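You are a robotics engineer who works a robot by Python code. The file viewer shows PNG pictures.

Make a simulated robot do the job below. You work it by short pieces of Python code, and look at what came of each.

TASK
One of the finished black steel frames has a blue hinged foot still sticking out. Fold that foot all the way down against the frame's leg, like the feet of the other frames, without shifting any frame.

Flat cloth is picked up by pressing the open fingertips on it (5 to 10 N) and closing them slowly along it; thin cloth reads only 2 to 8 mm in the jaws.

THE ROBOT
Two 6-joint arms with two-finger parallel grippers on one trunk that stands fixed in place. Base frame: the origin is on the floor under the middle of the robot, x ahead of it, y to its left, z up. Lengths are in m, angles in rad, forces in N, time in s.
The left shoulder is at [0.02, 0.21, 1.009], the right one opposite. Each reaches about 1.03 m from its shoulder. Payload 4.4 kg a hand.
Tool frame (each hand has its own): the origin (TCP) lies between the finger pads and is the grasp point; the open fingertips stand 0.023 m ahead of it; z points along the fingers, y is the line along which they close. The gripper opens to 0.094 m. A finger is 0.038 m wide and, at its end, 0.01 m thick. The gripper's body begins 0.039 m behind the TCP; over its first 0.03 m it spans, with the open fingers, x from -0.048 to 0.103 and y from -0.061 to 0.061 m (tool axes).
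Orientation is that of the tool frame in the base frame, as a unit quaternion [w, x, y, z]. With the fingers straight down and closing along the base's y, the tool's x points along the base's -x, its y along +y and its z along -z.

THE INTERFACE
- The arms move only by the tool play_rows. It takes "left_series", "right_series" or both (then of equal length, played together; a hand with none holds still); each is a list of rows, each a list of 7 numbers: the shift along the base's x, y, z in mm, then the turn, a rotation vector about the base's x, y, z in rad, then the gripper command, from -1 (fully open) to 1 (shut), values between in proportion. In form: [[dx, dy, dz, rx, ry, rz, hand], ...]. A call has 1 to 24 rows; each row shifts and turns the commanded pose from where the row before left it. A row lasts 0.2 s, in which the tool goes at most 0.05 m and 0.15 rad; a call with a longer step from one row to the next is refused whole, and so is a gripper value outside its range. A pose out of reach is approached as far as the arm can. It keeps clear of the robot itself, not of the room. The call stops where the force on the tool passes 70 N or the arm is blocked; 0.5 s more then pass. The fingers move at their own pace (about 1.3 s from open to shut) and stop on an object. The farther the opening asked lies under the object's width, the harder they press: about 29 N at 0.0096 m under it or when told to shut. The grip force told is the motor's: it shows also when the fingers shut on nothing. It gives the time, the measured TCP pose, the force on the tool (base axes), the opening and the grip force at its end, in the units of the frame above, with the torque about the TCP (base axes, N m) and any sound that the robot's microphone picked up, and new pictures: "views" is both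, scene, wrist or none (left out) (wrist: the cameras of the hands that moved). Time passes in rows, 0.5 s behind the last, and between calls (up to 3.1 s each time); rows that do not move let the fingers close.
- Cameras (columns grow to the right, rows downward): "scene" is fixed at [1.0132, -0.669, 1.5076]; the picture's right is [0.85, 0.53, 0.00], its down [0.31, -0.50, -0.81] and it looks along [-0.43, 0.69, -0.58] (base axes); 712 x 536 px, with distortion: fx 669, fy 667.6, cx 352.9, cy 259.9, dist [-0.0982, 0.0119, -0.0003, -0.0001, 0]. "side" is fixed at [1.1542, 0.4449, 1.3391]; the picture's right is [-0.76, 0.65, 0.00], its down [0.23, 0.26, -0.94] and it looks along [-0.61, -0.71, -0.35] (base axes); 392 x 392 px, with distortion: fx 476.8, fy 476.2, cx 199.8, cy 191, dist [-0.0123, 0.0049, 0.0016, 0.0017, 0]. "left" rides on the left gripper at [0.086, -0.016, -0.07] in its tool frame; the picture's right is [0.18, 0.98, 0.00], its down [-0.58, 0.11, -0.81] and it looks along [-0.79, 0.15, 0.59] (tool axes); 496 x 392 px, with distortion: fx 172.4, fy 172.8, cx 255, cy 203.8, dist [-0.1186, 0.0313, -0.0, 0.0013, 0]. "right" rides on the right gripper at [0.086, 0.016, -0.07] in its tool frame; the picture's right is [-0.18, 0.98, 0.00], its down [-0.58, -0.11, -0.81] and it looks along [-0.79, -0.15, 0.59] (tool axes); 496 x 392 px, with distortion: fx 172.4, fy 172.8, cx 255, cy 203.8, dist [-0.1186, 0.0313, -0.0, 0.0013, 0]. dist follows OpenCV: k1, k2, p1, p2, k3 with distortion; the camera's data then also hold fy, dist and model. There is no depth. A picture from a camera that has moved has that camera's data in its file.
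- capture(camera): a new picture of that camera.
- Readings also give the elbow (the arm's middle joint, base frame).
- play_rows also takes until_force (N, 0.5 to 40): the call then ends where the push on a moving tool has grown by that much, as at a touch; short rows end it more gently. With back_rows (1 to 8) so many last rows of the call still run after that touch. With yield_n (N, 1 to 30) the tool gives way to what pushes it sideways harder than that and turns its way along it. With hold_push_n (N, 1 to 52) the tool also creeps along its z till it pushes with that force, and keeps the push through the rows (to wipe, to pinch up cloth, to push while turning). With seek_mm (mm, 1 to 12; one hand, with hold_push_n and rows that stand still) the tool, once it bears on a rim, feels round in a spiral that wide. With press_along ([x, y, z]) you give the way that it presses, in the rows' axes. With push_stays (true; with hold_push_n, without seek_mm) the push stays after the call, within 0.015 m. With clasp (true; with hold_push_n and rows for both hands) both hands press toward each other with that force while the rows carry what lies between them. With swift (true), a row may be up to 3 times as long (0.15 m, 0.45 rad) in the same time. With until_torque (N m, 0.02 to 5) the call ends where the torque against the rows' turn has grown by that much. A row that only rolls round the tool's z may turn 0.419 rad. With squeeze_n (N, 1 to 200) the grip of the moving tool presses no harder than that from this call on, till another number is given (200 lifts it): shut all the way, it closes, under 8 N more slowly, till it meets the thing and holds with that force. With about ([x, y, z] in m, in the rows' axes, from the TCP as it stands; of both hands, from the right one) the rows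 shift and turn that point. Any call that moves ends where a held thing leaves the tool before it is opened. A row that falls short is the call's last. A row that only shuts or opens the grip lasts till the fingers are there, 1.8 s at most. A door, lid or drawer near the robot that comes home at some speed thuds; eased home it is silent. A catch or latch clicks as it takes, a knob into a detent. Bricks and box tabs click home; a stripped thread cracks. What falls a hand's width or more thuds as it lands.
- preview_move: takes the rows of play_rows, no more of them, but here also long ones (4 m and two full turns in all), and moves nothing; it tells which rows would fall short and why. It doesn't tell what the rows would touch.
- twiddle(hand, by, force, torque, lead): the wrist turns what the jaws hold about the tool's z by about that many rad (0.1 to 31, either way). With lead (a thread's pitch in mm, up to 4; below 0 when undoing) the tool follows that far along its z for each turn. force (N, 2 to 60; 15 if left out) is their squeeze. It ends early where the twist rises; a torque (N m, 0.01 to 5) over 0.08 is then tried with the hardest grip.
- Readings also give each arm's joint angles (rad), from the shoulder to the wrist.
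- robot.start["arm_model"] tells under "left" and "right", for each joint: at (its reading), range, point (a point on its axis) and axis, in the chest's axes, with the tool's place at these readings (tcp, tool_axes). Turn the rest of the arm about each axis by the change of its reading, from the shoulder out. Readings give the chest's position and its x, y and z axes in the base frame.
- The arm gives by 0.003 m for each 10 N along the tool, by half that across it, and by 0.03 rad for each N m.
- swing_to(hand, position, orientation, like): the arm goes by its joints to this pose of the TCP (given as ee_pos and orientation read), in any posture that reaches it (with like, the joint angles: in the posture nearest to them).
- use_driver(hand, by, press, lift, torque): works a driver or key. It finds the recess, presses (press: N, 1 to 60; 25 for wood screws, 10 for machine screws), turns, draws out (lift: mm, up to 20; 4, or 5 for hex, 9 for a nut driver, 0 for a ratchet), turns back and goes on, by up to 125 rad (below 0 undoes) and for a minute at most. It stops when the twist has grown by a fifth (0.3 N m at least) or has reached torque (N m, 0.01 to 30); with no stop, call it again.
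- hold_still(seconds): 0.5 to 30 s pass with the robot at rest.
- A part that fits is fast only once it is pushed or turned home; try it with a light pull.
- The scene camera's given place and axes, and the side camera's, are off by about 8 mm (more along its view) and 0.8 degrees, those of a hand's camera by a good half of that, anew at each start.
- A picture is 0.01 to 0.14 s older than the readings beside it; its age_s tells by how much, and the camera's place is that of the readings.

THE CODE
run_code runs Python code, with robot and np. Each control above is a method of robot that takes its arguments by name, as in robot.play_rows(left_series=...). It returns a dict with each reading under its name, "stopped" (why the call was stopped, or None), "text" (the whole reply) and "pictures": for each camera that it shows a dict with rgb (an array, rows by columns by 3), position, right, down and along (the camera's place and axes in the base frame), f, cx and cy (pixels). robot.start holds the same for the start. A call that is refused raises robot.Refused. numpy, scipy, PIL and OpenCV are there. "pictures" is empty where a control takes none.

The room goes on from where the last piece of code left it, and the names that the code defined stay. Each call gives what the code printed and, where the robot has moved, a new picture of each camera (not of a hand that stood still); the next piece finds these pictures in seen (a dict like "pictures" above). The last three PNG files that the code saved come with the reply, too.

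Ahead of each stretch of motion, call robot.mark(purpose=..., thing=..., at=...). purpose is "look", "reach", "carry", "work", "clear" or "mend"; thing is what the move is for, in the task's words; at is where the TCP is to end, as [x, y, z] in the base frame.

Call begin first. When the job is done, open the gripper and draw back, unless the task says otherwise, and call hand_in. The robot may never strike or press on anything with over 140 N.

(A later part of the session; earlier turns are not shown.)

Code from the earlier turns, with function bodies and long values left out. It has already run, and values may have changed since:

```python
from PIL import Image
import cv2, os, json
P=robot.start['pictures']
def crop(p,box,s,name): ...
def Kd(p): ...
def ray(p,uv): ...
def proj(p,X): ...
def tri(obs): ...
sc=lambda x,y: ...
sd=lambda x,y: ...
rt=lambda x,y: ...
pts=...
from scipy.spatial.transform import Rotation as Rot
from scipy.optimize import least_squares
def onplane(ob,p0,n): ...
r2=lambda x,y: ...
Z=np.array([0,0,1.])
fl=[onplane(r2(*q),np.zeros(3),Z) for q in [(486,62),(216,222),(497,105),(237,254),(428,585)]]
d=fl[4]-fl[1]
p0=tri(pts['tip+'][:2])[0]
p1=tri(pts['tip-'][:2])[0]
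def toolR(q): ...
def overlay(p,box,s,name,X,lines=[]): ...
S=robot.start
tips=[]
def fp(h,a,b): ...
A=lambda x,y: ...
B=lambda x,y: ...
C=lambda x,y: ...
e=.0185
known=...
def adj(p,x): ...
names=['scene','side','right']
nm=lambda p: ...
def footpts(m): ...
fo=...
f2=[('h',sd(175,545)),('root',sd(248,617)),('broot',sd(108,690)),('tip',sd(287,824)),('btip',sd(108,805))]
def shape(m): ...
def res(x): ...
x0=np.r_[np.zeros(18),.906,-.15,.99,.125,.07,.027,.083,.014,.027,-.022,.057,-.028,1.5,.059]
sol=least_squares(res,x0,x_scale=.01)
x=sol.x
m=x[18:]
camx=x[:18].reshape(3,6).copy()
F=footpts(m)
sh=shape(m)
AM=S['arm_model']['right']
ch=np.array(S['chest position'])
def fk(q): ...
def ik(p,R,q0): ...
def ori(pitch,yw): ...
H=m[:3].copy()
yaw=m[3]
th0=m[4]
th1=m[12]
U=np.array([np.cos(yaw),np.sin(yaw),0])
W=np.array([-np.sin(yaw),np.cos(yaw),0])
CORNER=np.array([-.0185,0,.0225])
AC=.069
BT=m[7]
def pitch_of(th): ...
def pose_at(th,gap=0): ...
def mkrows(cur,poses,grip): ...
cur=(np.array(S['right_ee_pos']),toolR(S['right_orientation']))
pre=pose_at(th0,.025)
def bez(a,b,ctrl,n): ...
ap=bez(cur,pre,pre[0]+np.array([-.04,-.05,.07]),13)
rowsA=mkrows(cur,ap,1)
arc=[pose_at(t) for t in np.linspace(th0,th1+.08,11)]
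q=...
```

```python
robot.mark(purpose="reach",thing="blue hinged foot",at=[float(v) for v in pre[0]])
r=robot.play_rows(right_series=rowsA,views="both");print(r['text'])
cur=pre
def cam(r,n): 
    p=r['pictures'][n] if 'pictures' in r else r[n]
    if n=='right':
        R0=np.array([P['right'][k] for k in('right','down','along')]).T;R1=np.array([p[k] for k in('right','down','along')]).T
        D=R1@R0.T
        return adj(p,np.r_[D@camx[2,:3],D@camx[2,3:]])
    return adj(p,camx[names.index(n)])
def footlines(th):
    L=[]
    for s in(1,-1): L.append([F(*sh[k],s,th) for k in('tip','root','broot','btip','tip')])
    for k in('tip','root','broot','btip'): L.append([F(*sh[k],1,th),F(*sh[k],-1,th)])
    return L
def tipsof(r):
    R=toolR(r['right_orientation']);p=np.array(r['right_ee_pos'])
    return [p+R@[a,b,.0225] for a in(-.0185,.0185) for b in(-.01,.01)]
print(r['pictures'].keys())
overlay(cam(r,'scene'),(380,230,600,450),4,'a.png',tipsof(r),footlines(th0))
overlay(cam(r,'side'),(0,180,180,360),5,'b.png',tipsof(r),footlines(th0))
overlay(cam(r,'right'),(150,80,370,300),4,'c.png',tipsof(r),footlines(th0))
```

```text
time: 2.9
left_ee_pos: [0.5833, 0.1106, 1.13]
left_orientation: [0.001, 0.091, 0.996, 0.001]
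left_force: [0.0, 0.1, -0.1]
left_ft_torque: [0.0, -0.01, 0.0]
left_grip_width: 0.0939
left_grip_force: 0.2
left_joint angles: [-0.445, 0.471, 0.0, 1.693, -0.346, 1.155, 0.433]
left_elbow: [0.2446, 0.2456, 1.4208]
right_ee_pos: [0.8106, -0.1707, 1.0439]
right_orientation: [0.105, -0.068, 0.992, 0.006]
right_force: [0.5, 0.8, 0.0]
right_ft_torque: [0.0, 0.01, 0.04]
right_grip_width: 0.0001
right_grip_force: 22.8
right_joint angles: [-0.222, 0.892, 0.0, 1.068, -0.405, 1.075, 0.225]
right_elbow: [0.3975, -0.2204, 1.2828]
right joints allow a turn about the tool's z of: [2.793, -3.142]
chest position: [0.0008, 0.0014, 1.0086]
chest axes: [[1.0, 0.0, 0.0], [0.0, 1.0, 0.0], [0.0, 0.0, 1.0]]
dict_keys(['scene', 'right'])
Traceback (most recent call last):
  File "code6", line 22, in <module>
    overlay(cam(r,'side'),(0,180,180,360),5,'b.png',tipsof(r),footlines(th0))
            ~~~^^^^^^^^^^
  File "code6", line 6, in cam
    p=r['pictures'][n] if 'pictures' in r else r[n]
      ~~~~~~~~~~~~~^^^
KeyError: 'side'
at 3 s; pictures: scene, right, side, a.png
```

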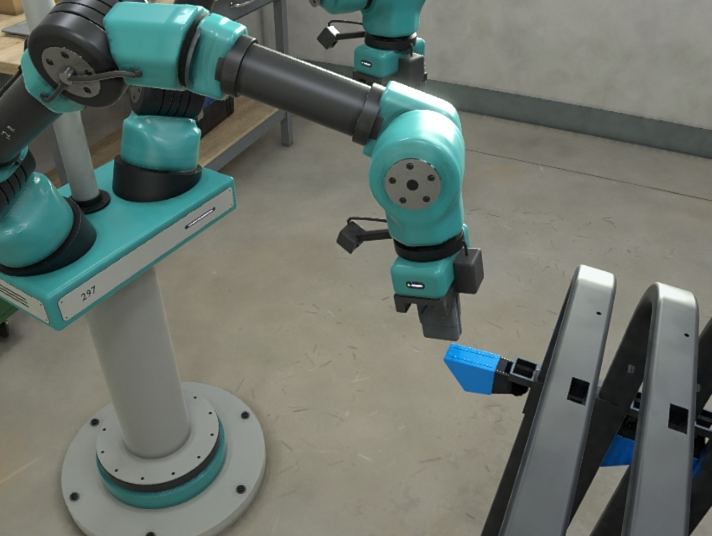

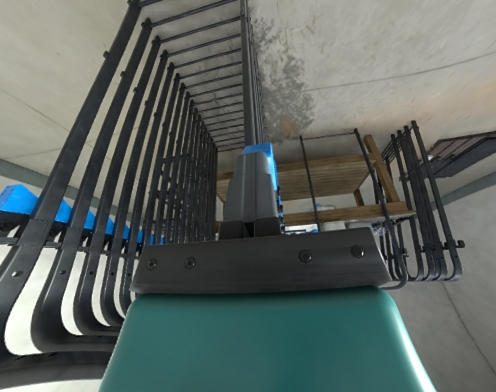

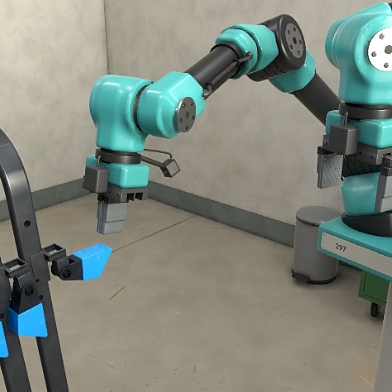

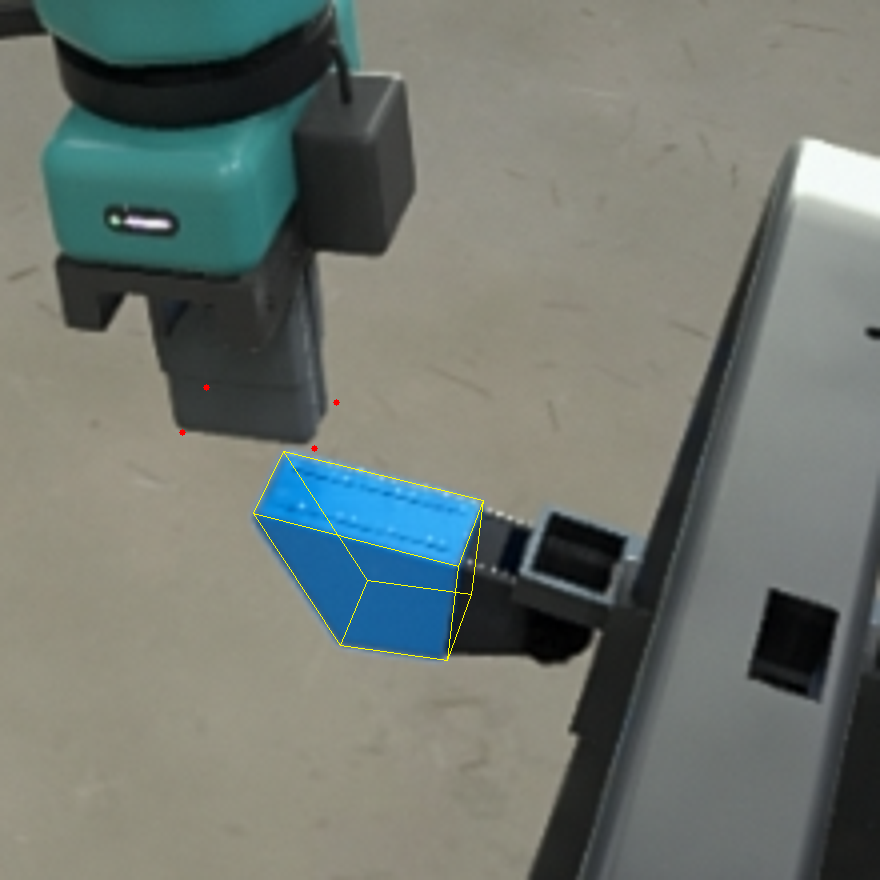

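```python
overlay(cam(seen,'side'),(0,180,180,360),5,'b.png',tipsof(r),footlines(th0))
overlay(cam(seen,'right'),(200,110,330,260),6,'c.png',tipsof(r),footlines(th0))
```

```text
at 3 s; pictures: b.png, c.png
```

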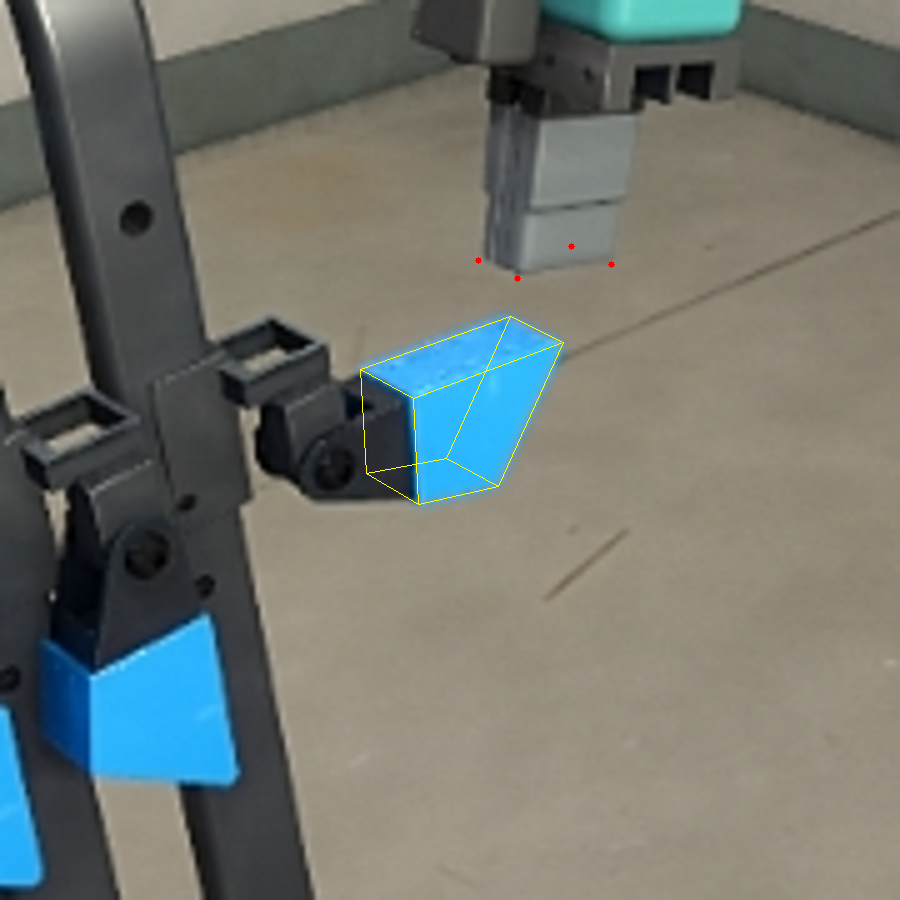

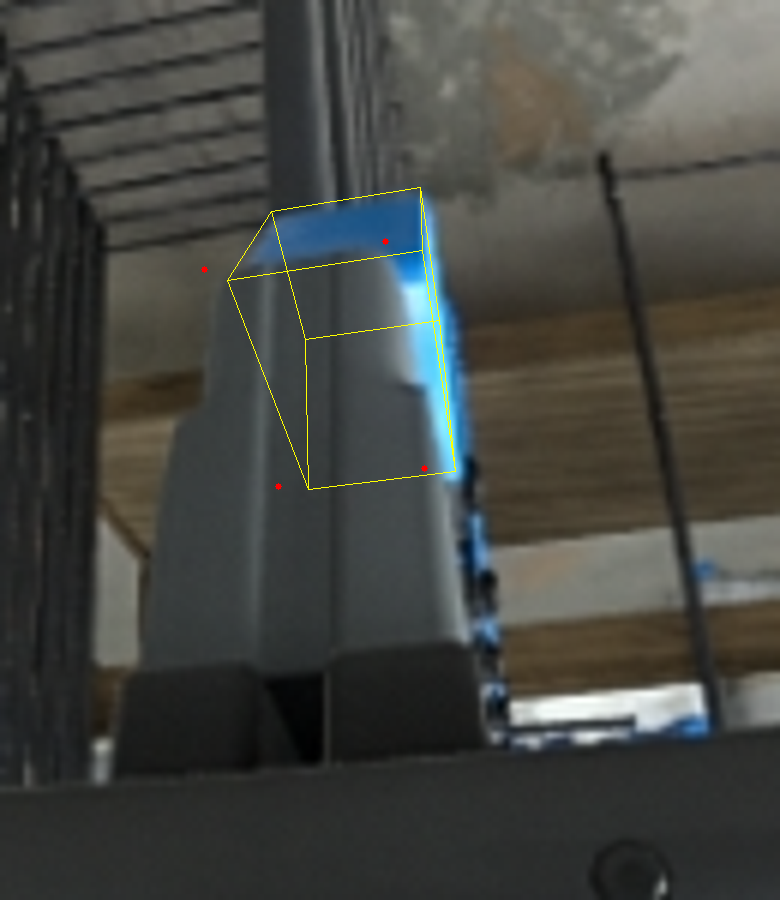

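```python
AC=.066
ths=np.radians(np.arange(th0*180/np.pi,74,5.0))
poses=[pose_at(th0,g) for g in(.02,.015,.01,.005)]+[pose_at(t) for t in ths]
rows=mkrows(cur,poses,1);print(len(rows),np.degrees(ths[-1]))
robot.mark(purpose="work",thing="blue hinged foot",at=[float(v) for v in pose_at(th1)[0]])
r=robot.play_rows(right_series=rows,until_force=14,views="both");print(r['text']);print(poses[-1][0])
def th_of(r):
    c=np.array(r['right_ee_pos'])+toolR(r['right_orientation'])@CORNER-H
    a,b=-c@U,-c@Z
    return np.arctan2(b,a)+np.arcsin(BT/np.hypot(a,b))
def show(r,th):
    p={'side':robot.capture(camera='side')['pictures']['side'],**r['pictures']}
    overlay(cam(p,'scene'),(420,280,660,500),4,'a.png',tipsof(r),footlines(th))
    overlay(cam(p,'side'),(0,200,180,380),5,'b.png',tipsof(r),footlines(th))
print(np.degrees(th_of(r)));show(r,th_of(r))
```

```text
19 72.82347480190468
time: 8.0
left_ee_pos: [0.5833, 0.1106, 1.13]
left_orientation: [0.001, 0.091, 0.996, 0.001]
left_force: [-0.5, -0.6, 0.0]
left_ft_torque: [0.01, 0.01, -0.01]
left_grip_width: 0.0939
left_grip_force: 0.0
left_joint angles: [-0.445, 0.471, 0.0, 1.693, -0.346, 1.155, 0.433]
left_elbow: [0.2446, 0.2456, 1.4208]
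right_ee_pos: [0.8441, -0.1652, 0.9418]
right_orientation: [0.28, -0.066, 0.958, 0.022]
right_force: [-1.0, 0.8, 0.9]
right_ft_torque: [0.01, 0.02, 0.0]
right_grip_width: 0.0001
right_grip_force: 22.3
right_joint angles: [-0.141, 0.918, 0.0, 1.407, -0.841, 0.394, 0.621]
right_elbow: [0.4114, -0.2456, 1.2661]
right joints allow a turn about the tool's z of: [2.269, -3.665]
chest position: [0.0008, 0.0014, 1.0086]
chest axes: [[1.0, 0.0, 0.0], [0.0, 1.0, 0.0], [0.0, 0.0, 1.0]]
[ 0.8441 -0.1664  0.9404]
72.57915866179357
at 8 s; pictures: scene, right, side, a.png, b.png
```

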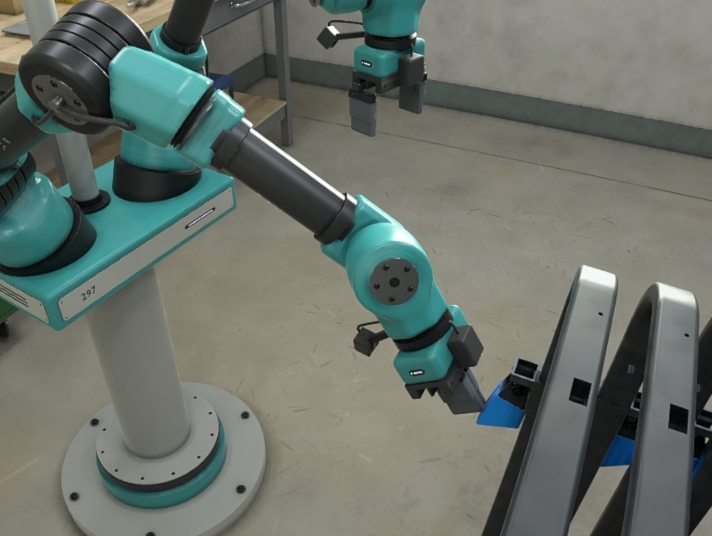

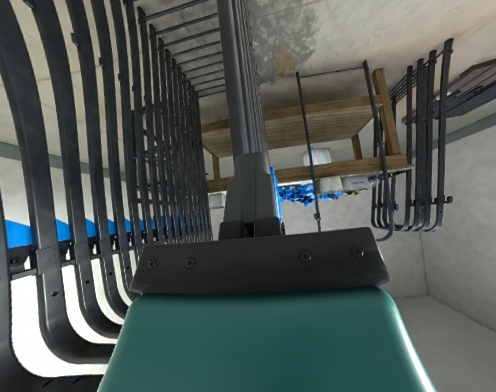

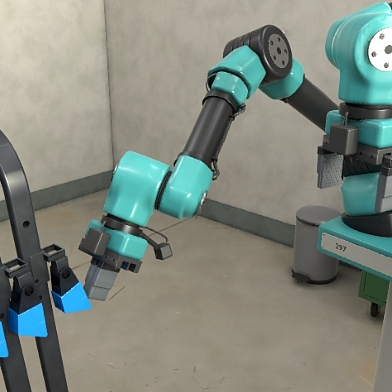

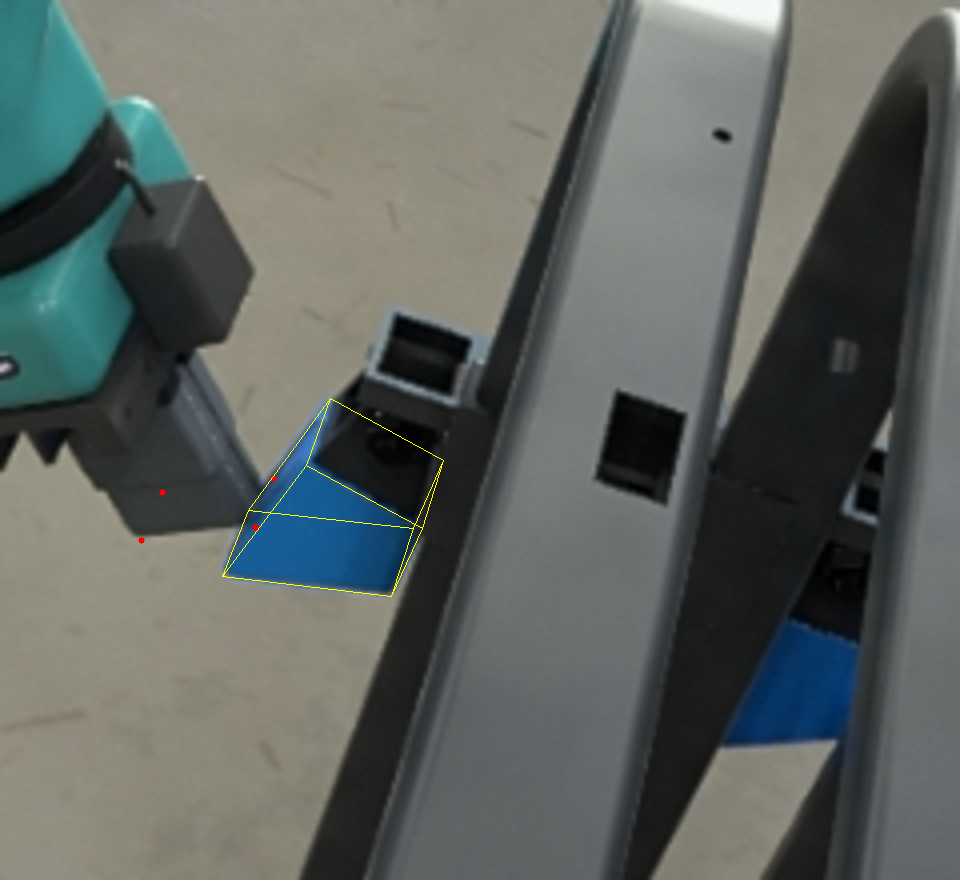

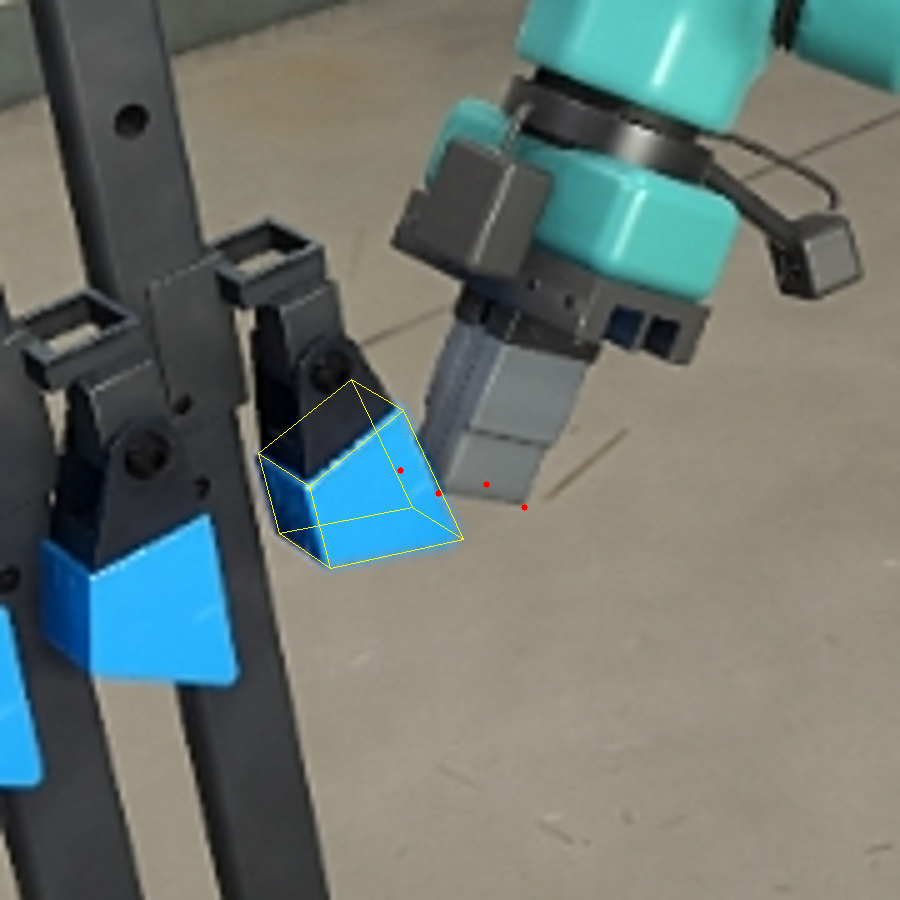

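```python
def shift(a,b,box):
    g=lambda p:cv2.GaussianBlur(cv2.cvtColor(p['rgb'],cv2.COLOR_RGB2GRAY).astype(np.float32),(0,0),1)[box[1]:box[3],box[0]:box[2]]
    w=np.eye(2,3,dtype=np.float32)
    cc,w=cv2.findTransformECC(g(a),g(b),w,cv2.MOTION_TRANSLATION,(3,100,1e-6),None,1)
    return np.round(w[:,2],2),round(cc,3)
def chk(p):
    print('frame1 top',shift(P['scene'],p['scene'],(565,255,625,325)),'hole',shift(P['scene'],p['scene'],(560,370,598,412)))
    print('frame2 top',shift(P['scene'],p['scene'],(635,275,705,345)))
    print('side frame1',shift(P['side'],p['side'],(5,195,45,240)),'foot2',shift(P['side'],p['side'],(2,290,40,340)))
chk(seen)
```

```text
frame1 top (array([1.75, 0.54], dtype=float32), 0.999) hole (array([1.72, 0.69], dtype=float32), 0.999)
frame2 top (array([0.12, 0.07], dtype=float32), 0.999)
side frame1 (array([-0.93,  0.31], dtype=float32), 0.986) foot2 (array([-0.12,  0.02], dtype=float32), 0.999)
at 8 s; pictures: none, as the robot has not moved
```

```python
cur=poses[-1]
ths=np.radians(np.linspace(72.82,89.5,10)[1:])
poses=[pose_at(t) for t in ths]
rows=mkrows(cur,poses,1)
r=robot.play_rows(right_series=rows,until_force=3,views="both");print(r['stopped'],{k:r[k] for k in('right_ee_pos','right_force','right_ft_torque')});print(poses[-1][0]);print(r['text'][-400:])
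print(np.degrees(th_of(r)));show(r,th1)
chk({'side':robot.capture(camera='side')['pictures']['side'],**r['pictures']})
```

```text
stopped in row 9 (right hand): the force on the tool changed by as much as was asked; the commanded pose now lies on the row's line, as far along as the tool got {'right_ee_pos': [0.8602, -0.1633, 0.9314], 'right_force': [-0.1, 0.5, 0.1], 'right_ft_torque': [0.04, -0.01, -0.01]}
[ 0.8616 -0.164   0.931 ]
, 1.436, -1.131, 0.281, 0.883]
right_elbow: [0.4183, -0.2521, 1.2519]
right joints allow a turn about the tool's z of: [2.094, -3.84]
chest position: [0.0008, 0.0014, 1.0086]
chest axes: [[1.0, 0.0, 0.0], [0.0, 1.0, 0.0], [0.0, 0.0, 1.0]]
stopped in row 9 (right hand): the force on the tool changed by as much as was asked; the commanded pose now lies on the row's line, as far along as the tool got
88.37298335192183
frame1 top (array([1.91, 0.6 ], dtype=float32), 0.999) hole (array([1.86, 0.81], dtype=float32), 0.999)
frame2 top (array([0.25, 0.11], dtype=float32), 0.998)
side frame1 (array([-1.02,  0.3 ], dtype=float32), 0.986) foot2 (array([-0.18,  0.01], dtype=float32), 0.998)
at 11 s; pictures: scene, right, side, a.png, b.png
```

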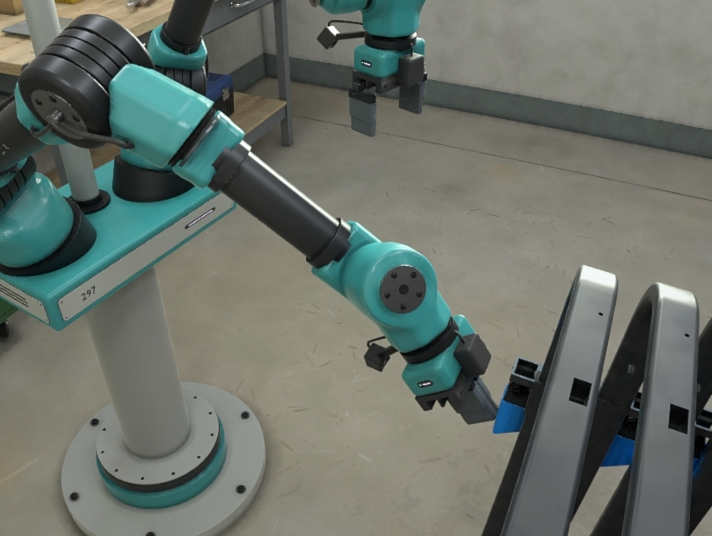

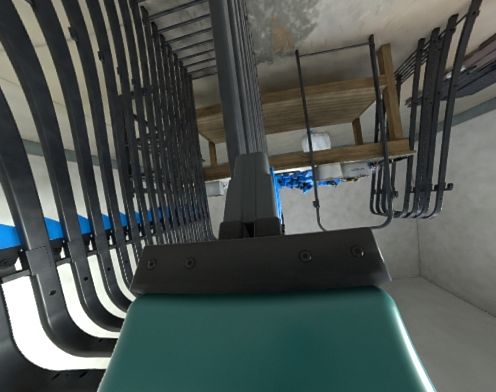

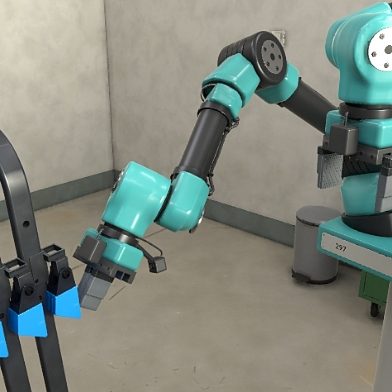

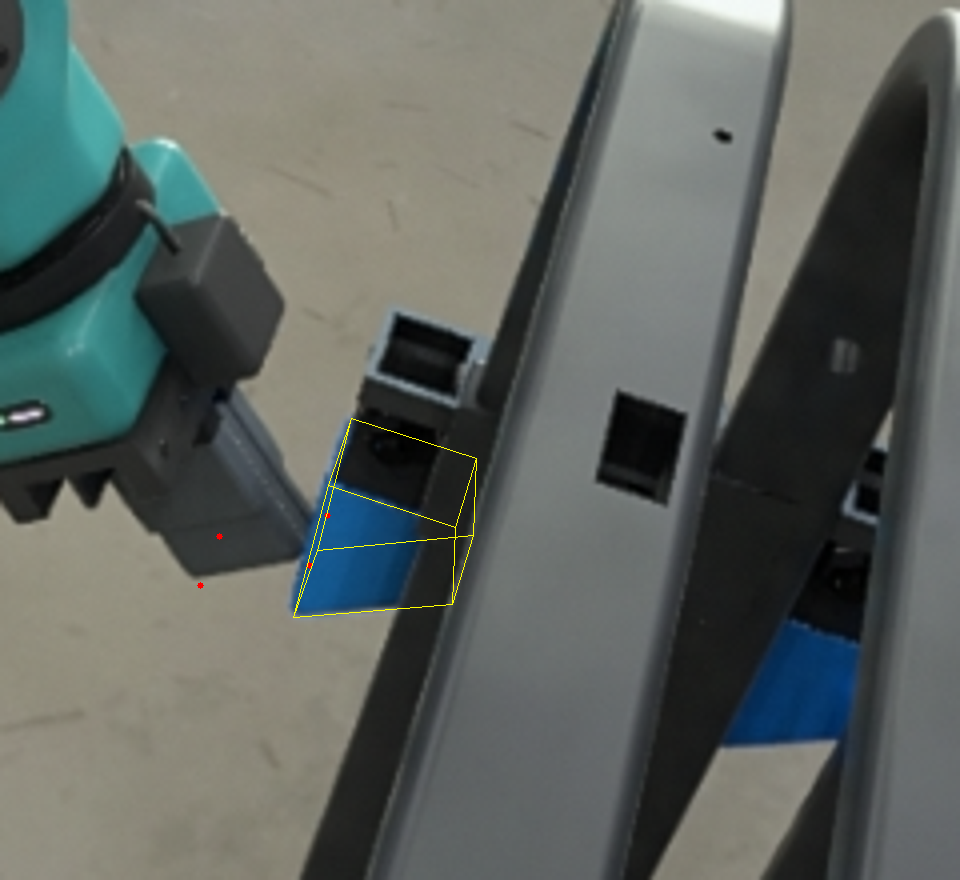

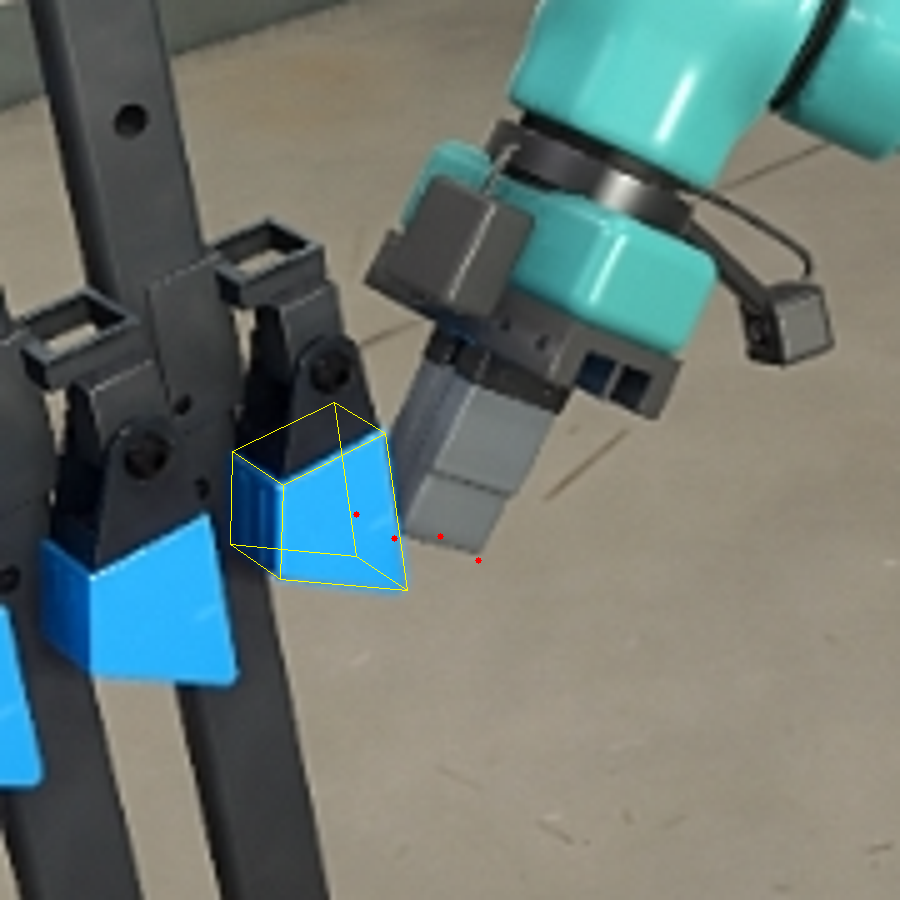

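```python
def edge_angle(p,off,th):
    im=p['rgb'].astype(float);bl=im[...,2]-im[...,0]
    from scipy.ndimage import map_coordinates
    out=[]
    for k1,k2 in(('root','tip'),('root','broot'),('tip','btip')):
        a=proj(p,F(*sh[k1],1,th,off))[0];b=proj(p,F(*sh[k2],1,th,off))[0]
        c=proj(p,F(.05,-.005,1,th,off))[0]
        d=(b-a)/np.linalg.norm(b-a);n=np.array([-d[1],d[0]]);n*=np.sign((a-c)@n)
        Xs=[]
        for t in np.linspace(.15,.85,25):
            s=np.linspace(-4,4,81);q=a+t*(b-a)+s[:,None]*n
            v=map_coordinates(bl,[q[:,1],q[:,0]],order=1);mid=(v[:10].mean()+v[-10:].mean())/2
            i=np.argmax(v<mid);ss=s[i-1]+(v[i-1]-mid)/(v[i-1]-v[i])*.1
            X=onplane((p,a+t*(b-a)+ss*n),F(0,0,1),W);Xs.append([X@U,X[2]])
        Xs=np.array(Xs);dd=np.linalg.svd(Xs-Xs.mean(0))[2][0];dd*=np.sign(dd@(Xs[-1]-Xs[0]))
        out.append((round(np.degrees(np.arctan2(-dd[1],-dd[0])),1),np.round(Xs.mean(0)-[H@U+off,H[2]],4)))
    return out
ps=cam(seen,'side')
print('foot1',edge_angle(ps,.001,np.radians(87)));print('foot2',edge_angle(ps,m[13],th1))
crop(seen['side'],(0,235,110,345),9,'a.png')
```

```text
foot1 [(np.float64(87.7), array([-0.0167, -0.0549])), (np.float64(176.0), array([ 0.0031, -0.0267])), (np.float64(-147.4), array([ 0.0033, -0.0713]))]
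foot2 [(np.float64(87.6), array([-0.0166, -0.0555])), (np.float64(176.0), array([ 0.0032, -0.0277])), (np.float64(-147.4), array([ 0.0047, -0.0717]))]
at 11 s; pictures: a.png
```

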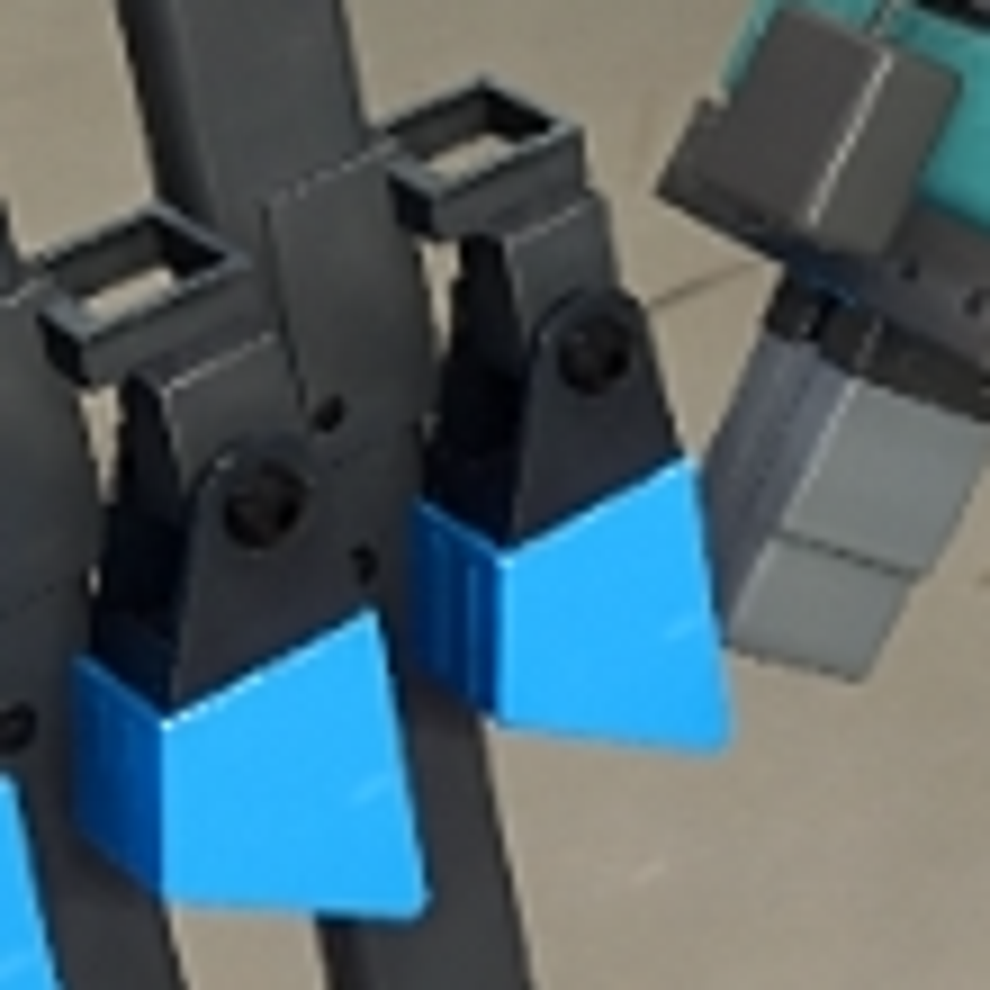

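```python
p0=np.array(r['right_ee_pos']);R0=toolR(r['right_orientation'])
end=(p0-.14*U+.07*Z,ori(np.radians(25),yaw))
ps_=bez((p0,R0),end,p0-.07*U+.01*Z,9)
rows=mkrows((p0,R0),ps_,[1,1]+[-1]*7)
robot.mark(purpose="clear",thing="blue hinged foot",at=[float(v) for v in end[0]])
r=robot.play_rows(right_series=rows,views="both");print(r['text'])
pp={'side':robot.capture(camera='side')['pictures']['side'],**r['pictures']}
chk(pp);ps=cam(pp,'side')
print('foot1',edge_angle(ps,.001,np.radians(87)));print('foot2',edge_angle(ps,m[13],th1))
crop(pp['side'],(0,200,150,392),5,'a.png')
```

```text
time: 12.9
left_ee_pos: [0.5832, 0.1106, 1.13]
left_orientation: [0.001, 0.091, 0.996, 0.001]
left_force: [-0.6, 0.2, 0.8]
left_ft_torque: [-0.02, 0.03, -0.01]
left_grip_width: 0.0939
left_grip_force: 0.1
left_joint angles: [-0.445, 0.471, 0.0, 1.693, -0.346, 1.155, 0.433]
left_elbow: [0.2446, 0.2456, 1.4208]
right_ee_pos: [0.7212, -0.1827, 1.0027]
right_orientation: [0.219, -0.068, 0.973, 0.012]
right_force: [1.2, -0.4, 0.1]
right_ft_torque: [0.0, 0.0, -0.02]
right_grip_width: 0.0938
right_grip_force: 0.0
right_joint angles: [-0.185, 0.637, 0.0, 1.772, -0.826, 0.469, 0.667]
right_elbow: [0.3244, -0.2774, 1.3583]
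right joints allow a turn about the tool's z of: [2.269, -3.665]
chest position: [0.0007, 0.0013, 1.0086]
chest axes: [[1.0, 0.0, 0.0], [0.0, 1.0, 0.0], [0.0, 0.0, 1.0]]
frame1 top (array([1.73, 0.65], dtype=float32), 0.998) hole (array([1.72, 0.78], dtype=float32), 0.999)
frame2 top (array([0.2 , 0.17], dtype=float32), 0.997)
side frame1 (array([-0.92,  0.24], dtype=float32), 0.989) foot2 (array([-0.18,  0.02], dtype=float32), 0.998)
foot1 [(np.float64(87.3), array([-0.0167, -0.0549])), (np.float64(176.1), array([ 0.0031, -0.0267])), (np.float64(-147.4), array([ 0.0033, -0.0712]))]
foot2 [(np.float64(87.6), array([-0.0166, -0.0555])), (np.float64(176.0), array([ 0.0032, -0.0277])), (np.float64(-147.4), array([ 0.0047, -0.0717]))]
at 13 s; pictures: scene, right, side, a.png
```

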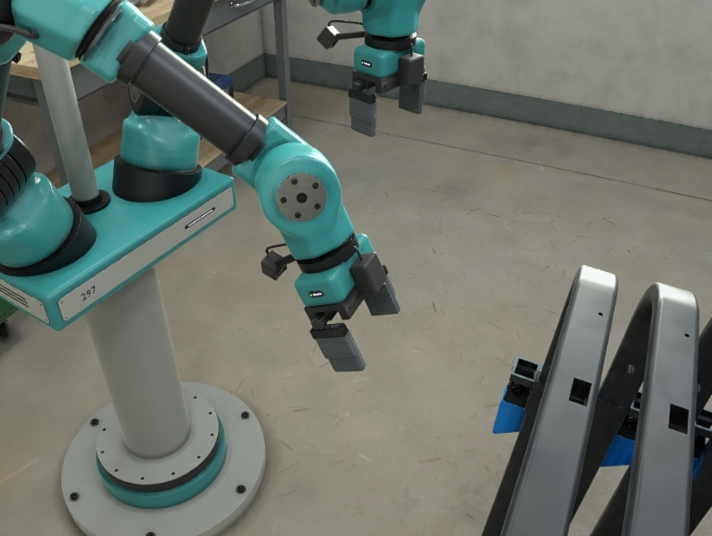

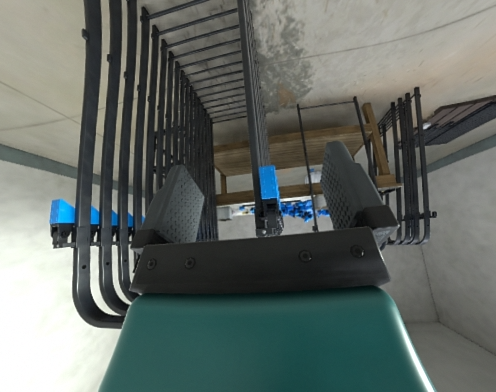

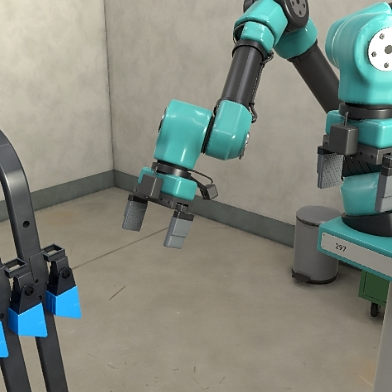

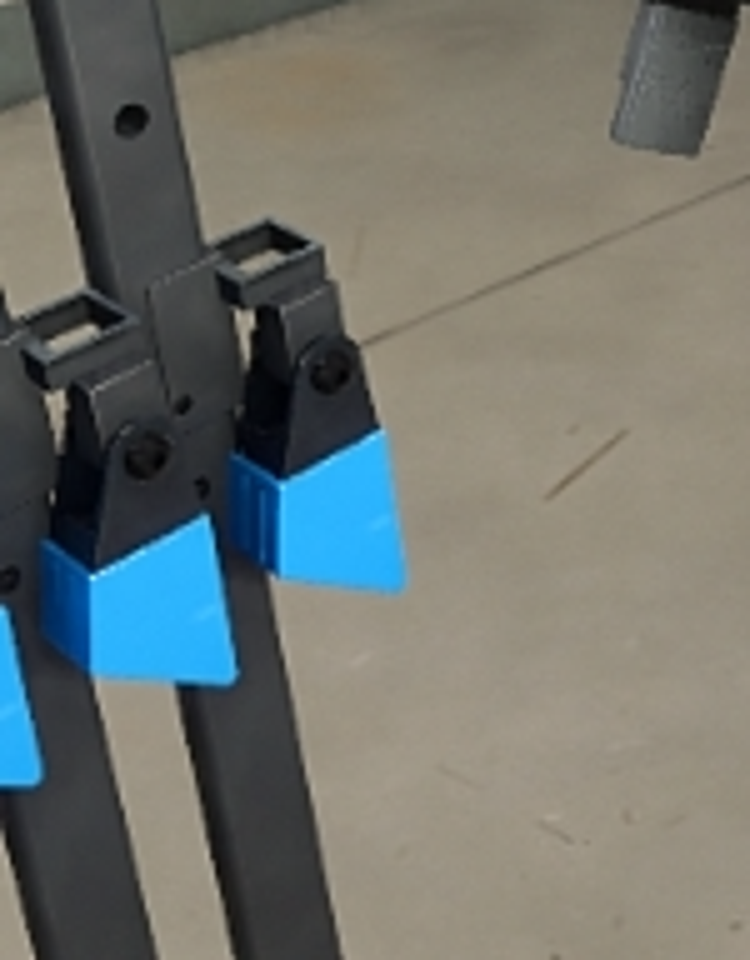

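Request:
hand_in()

```text
Handed in.
```

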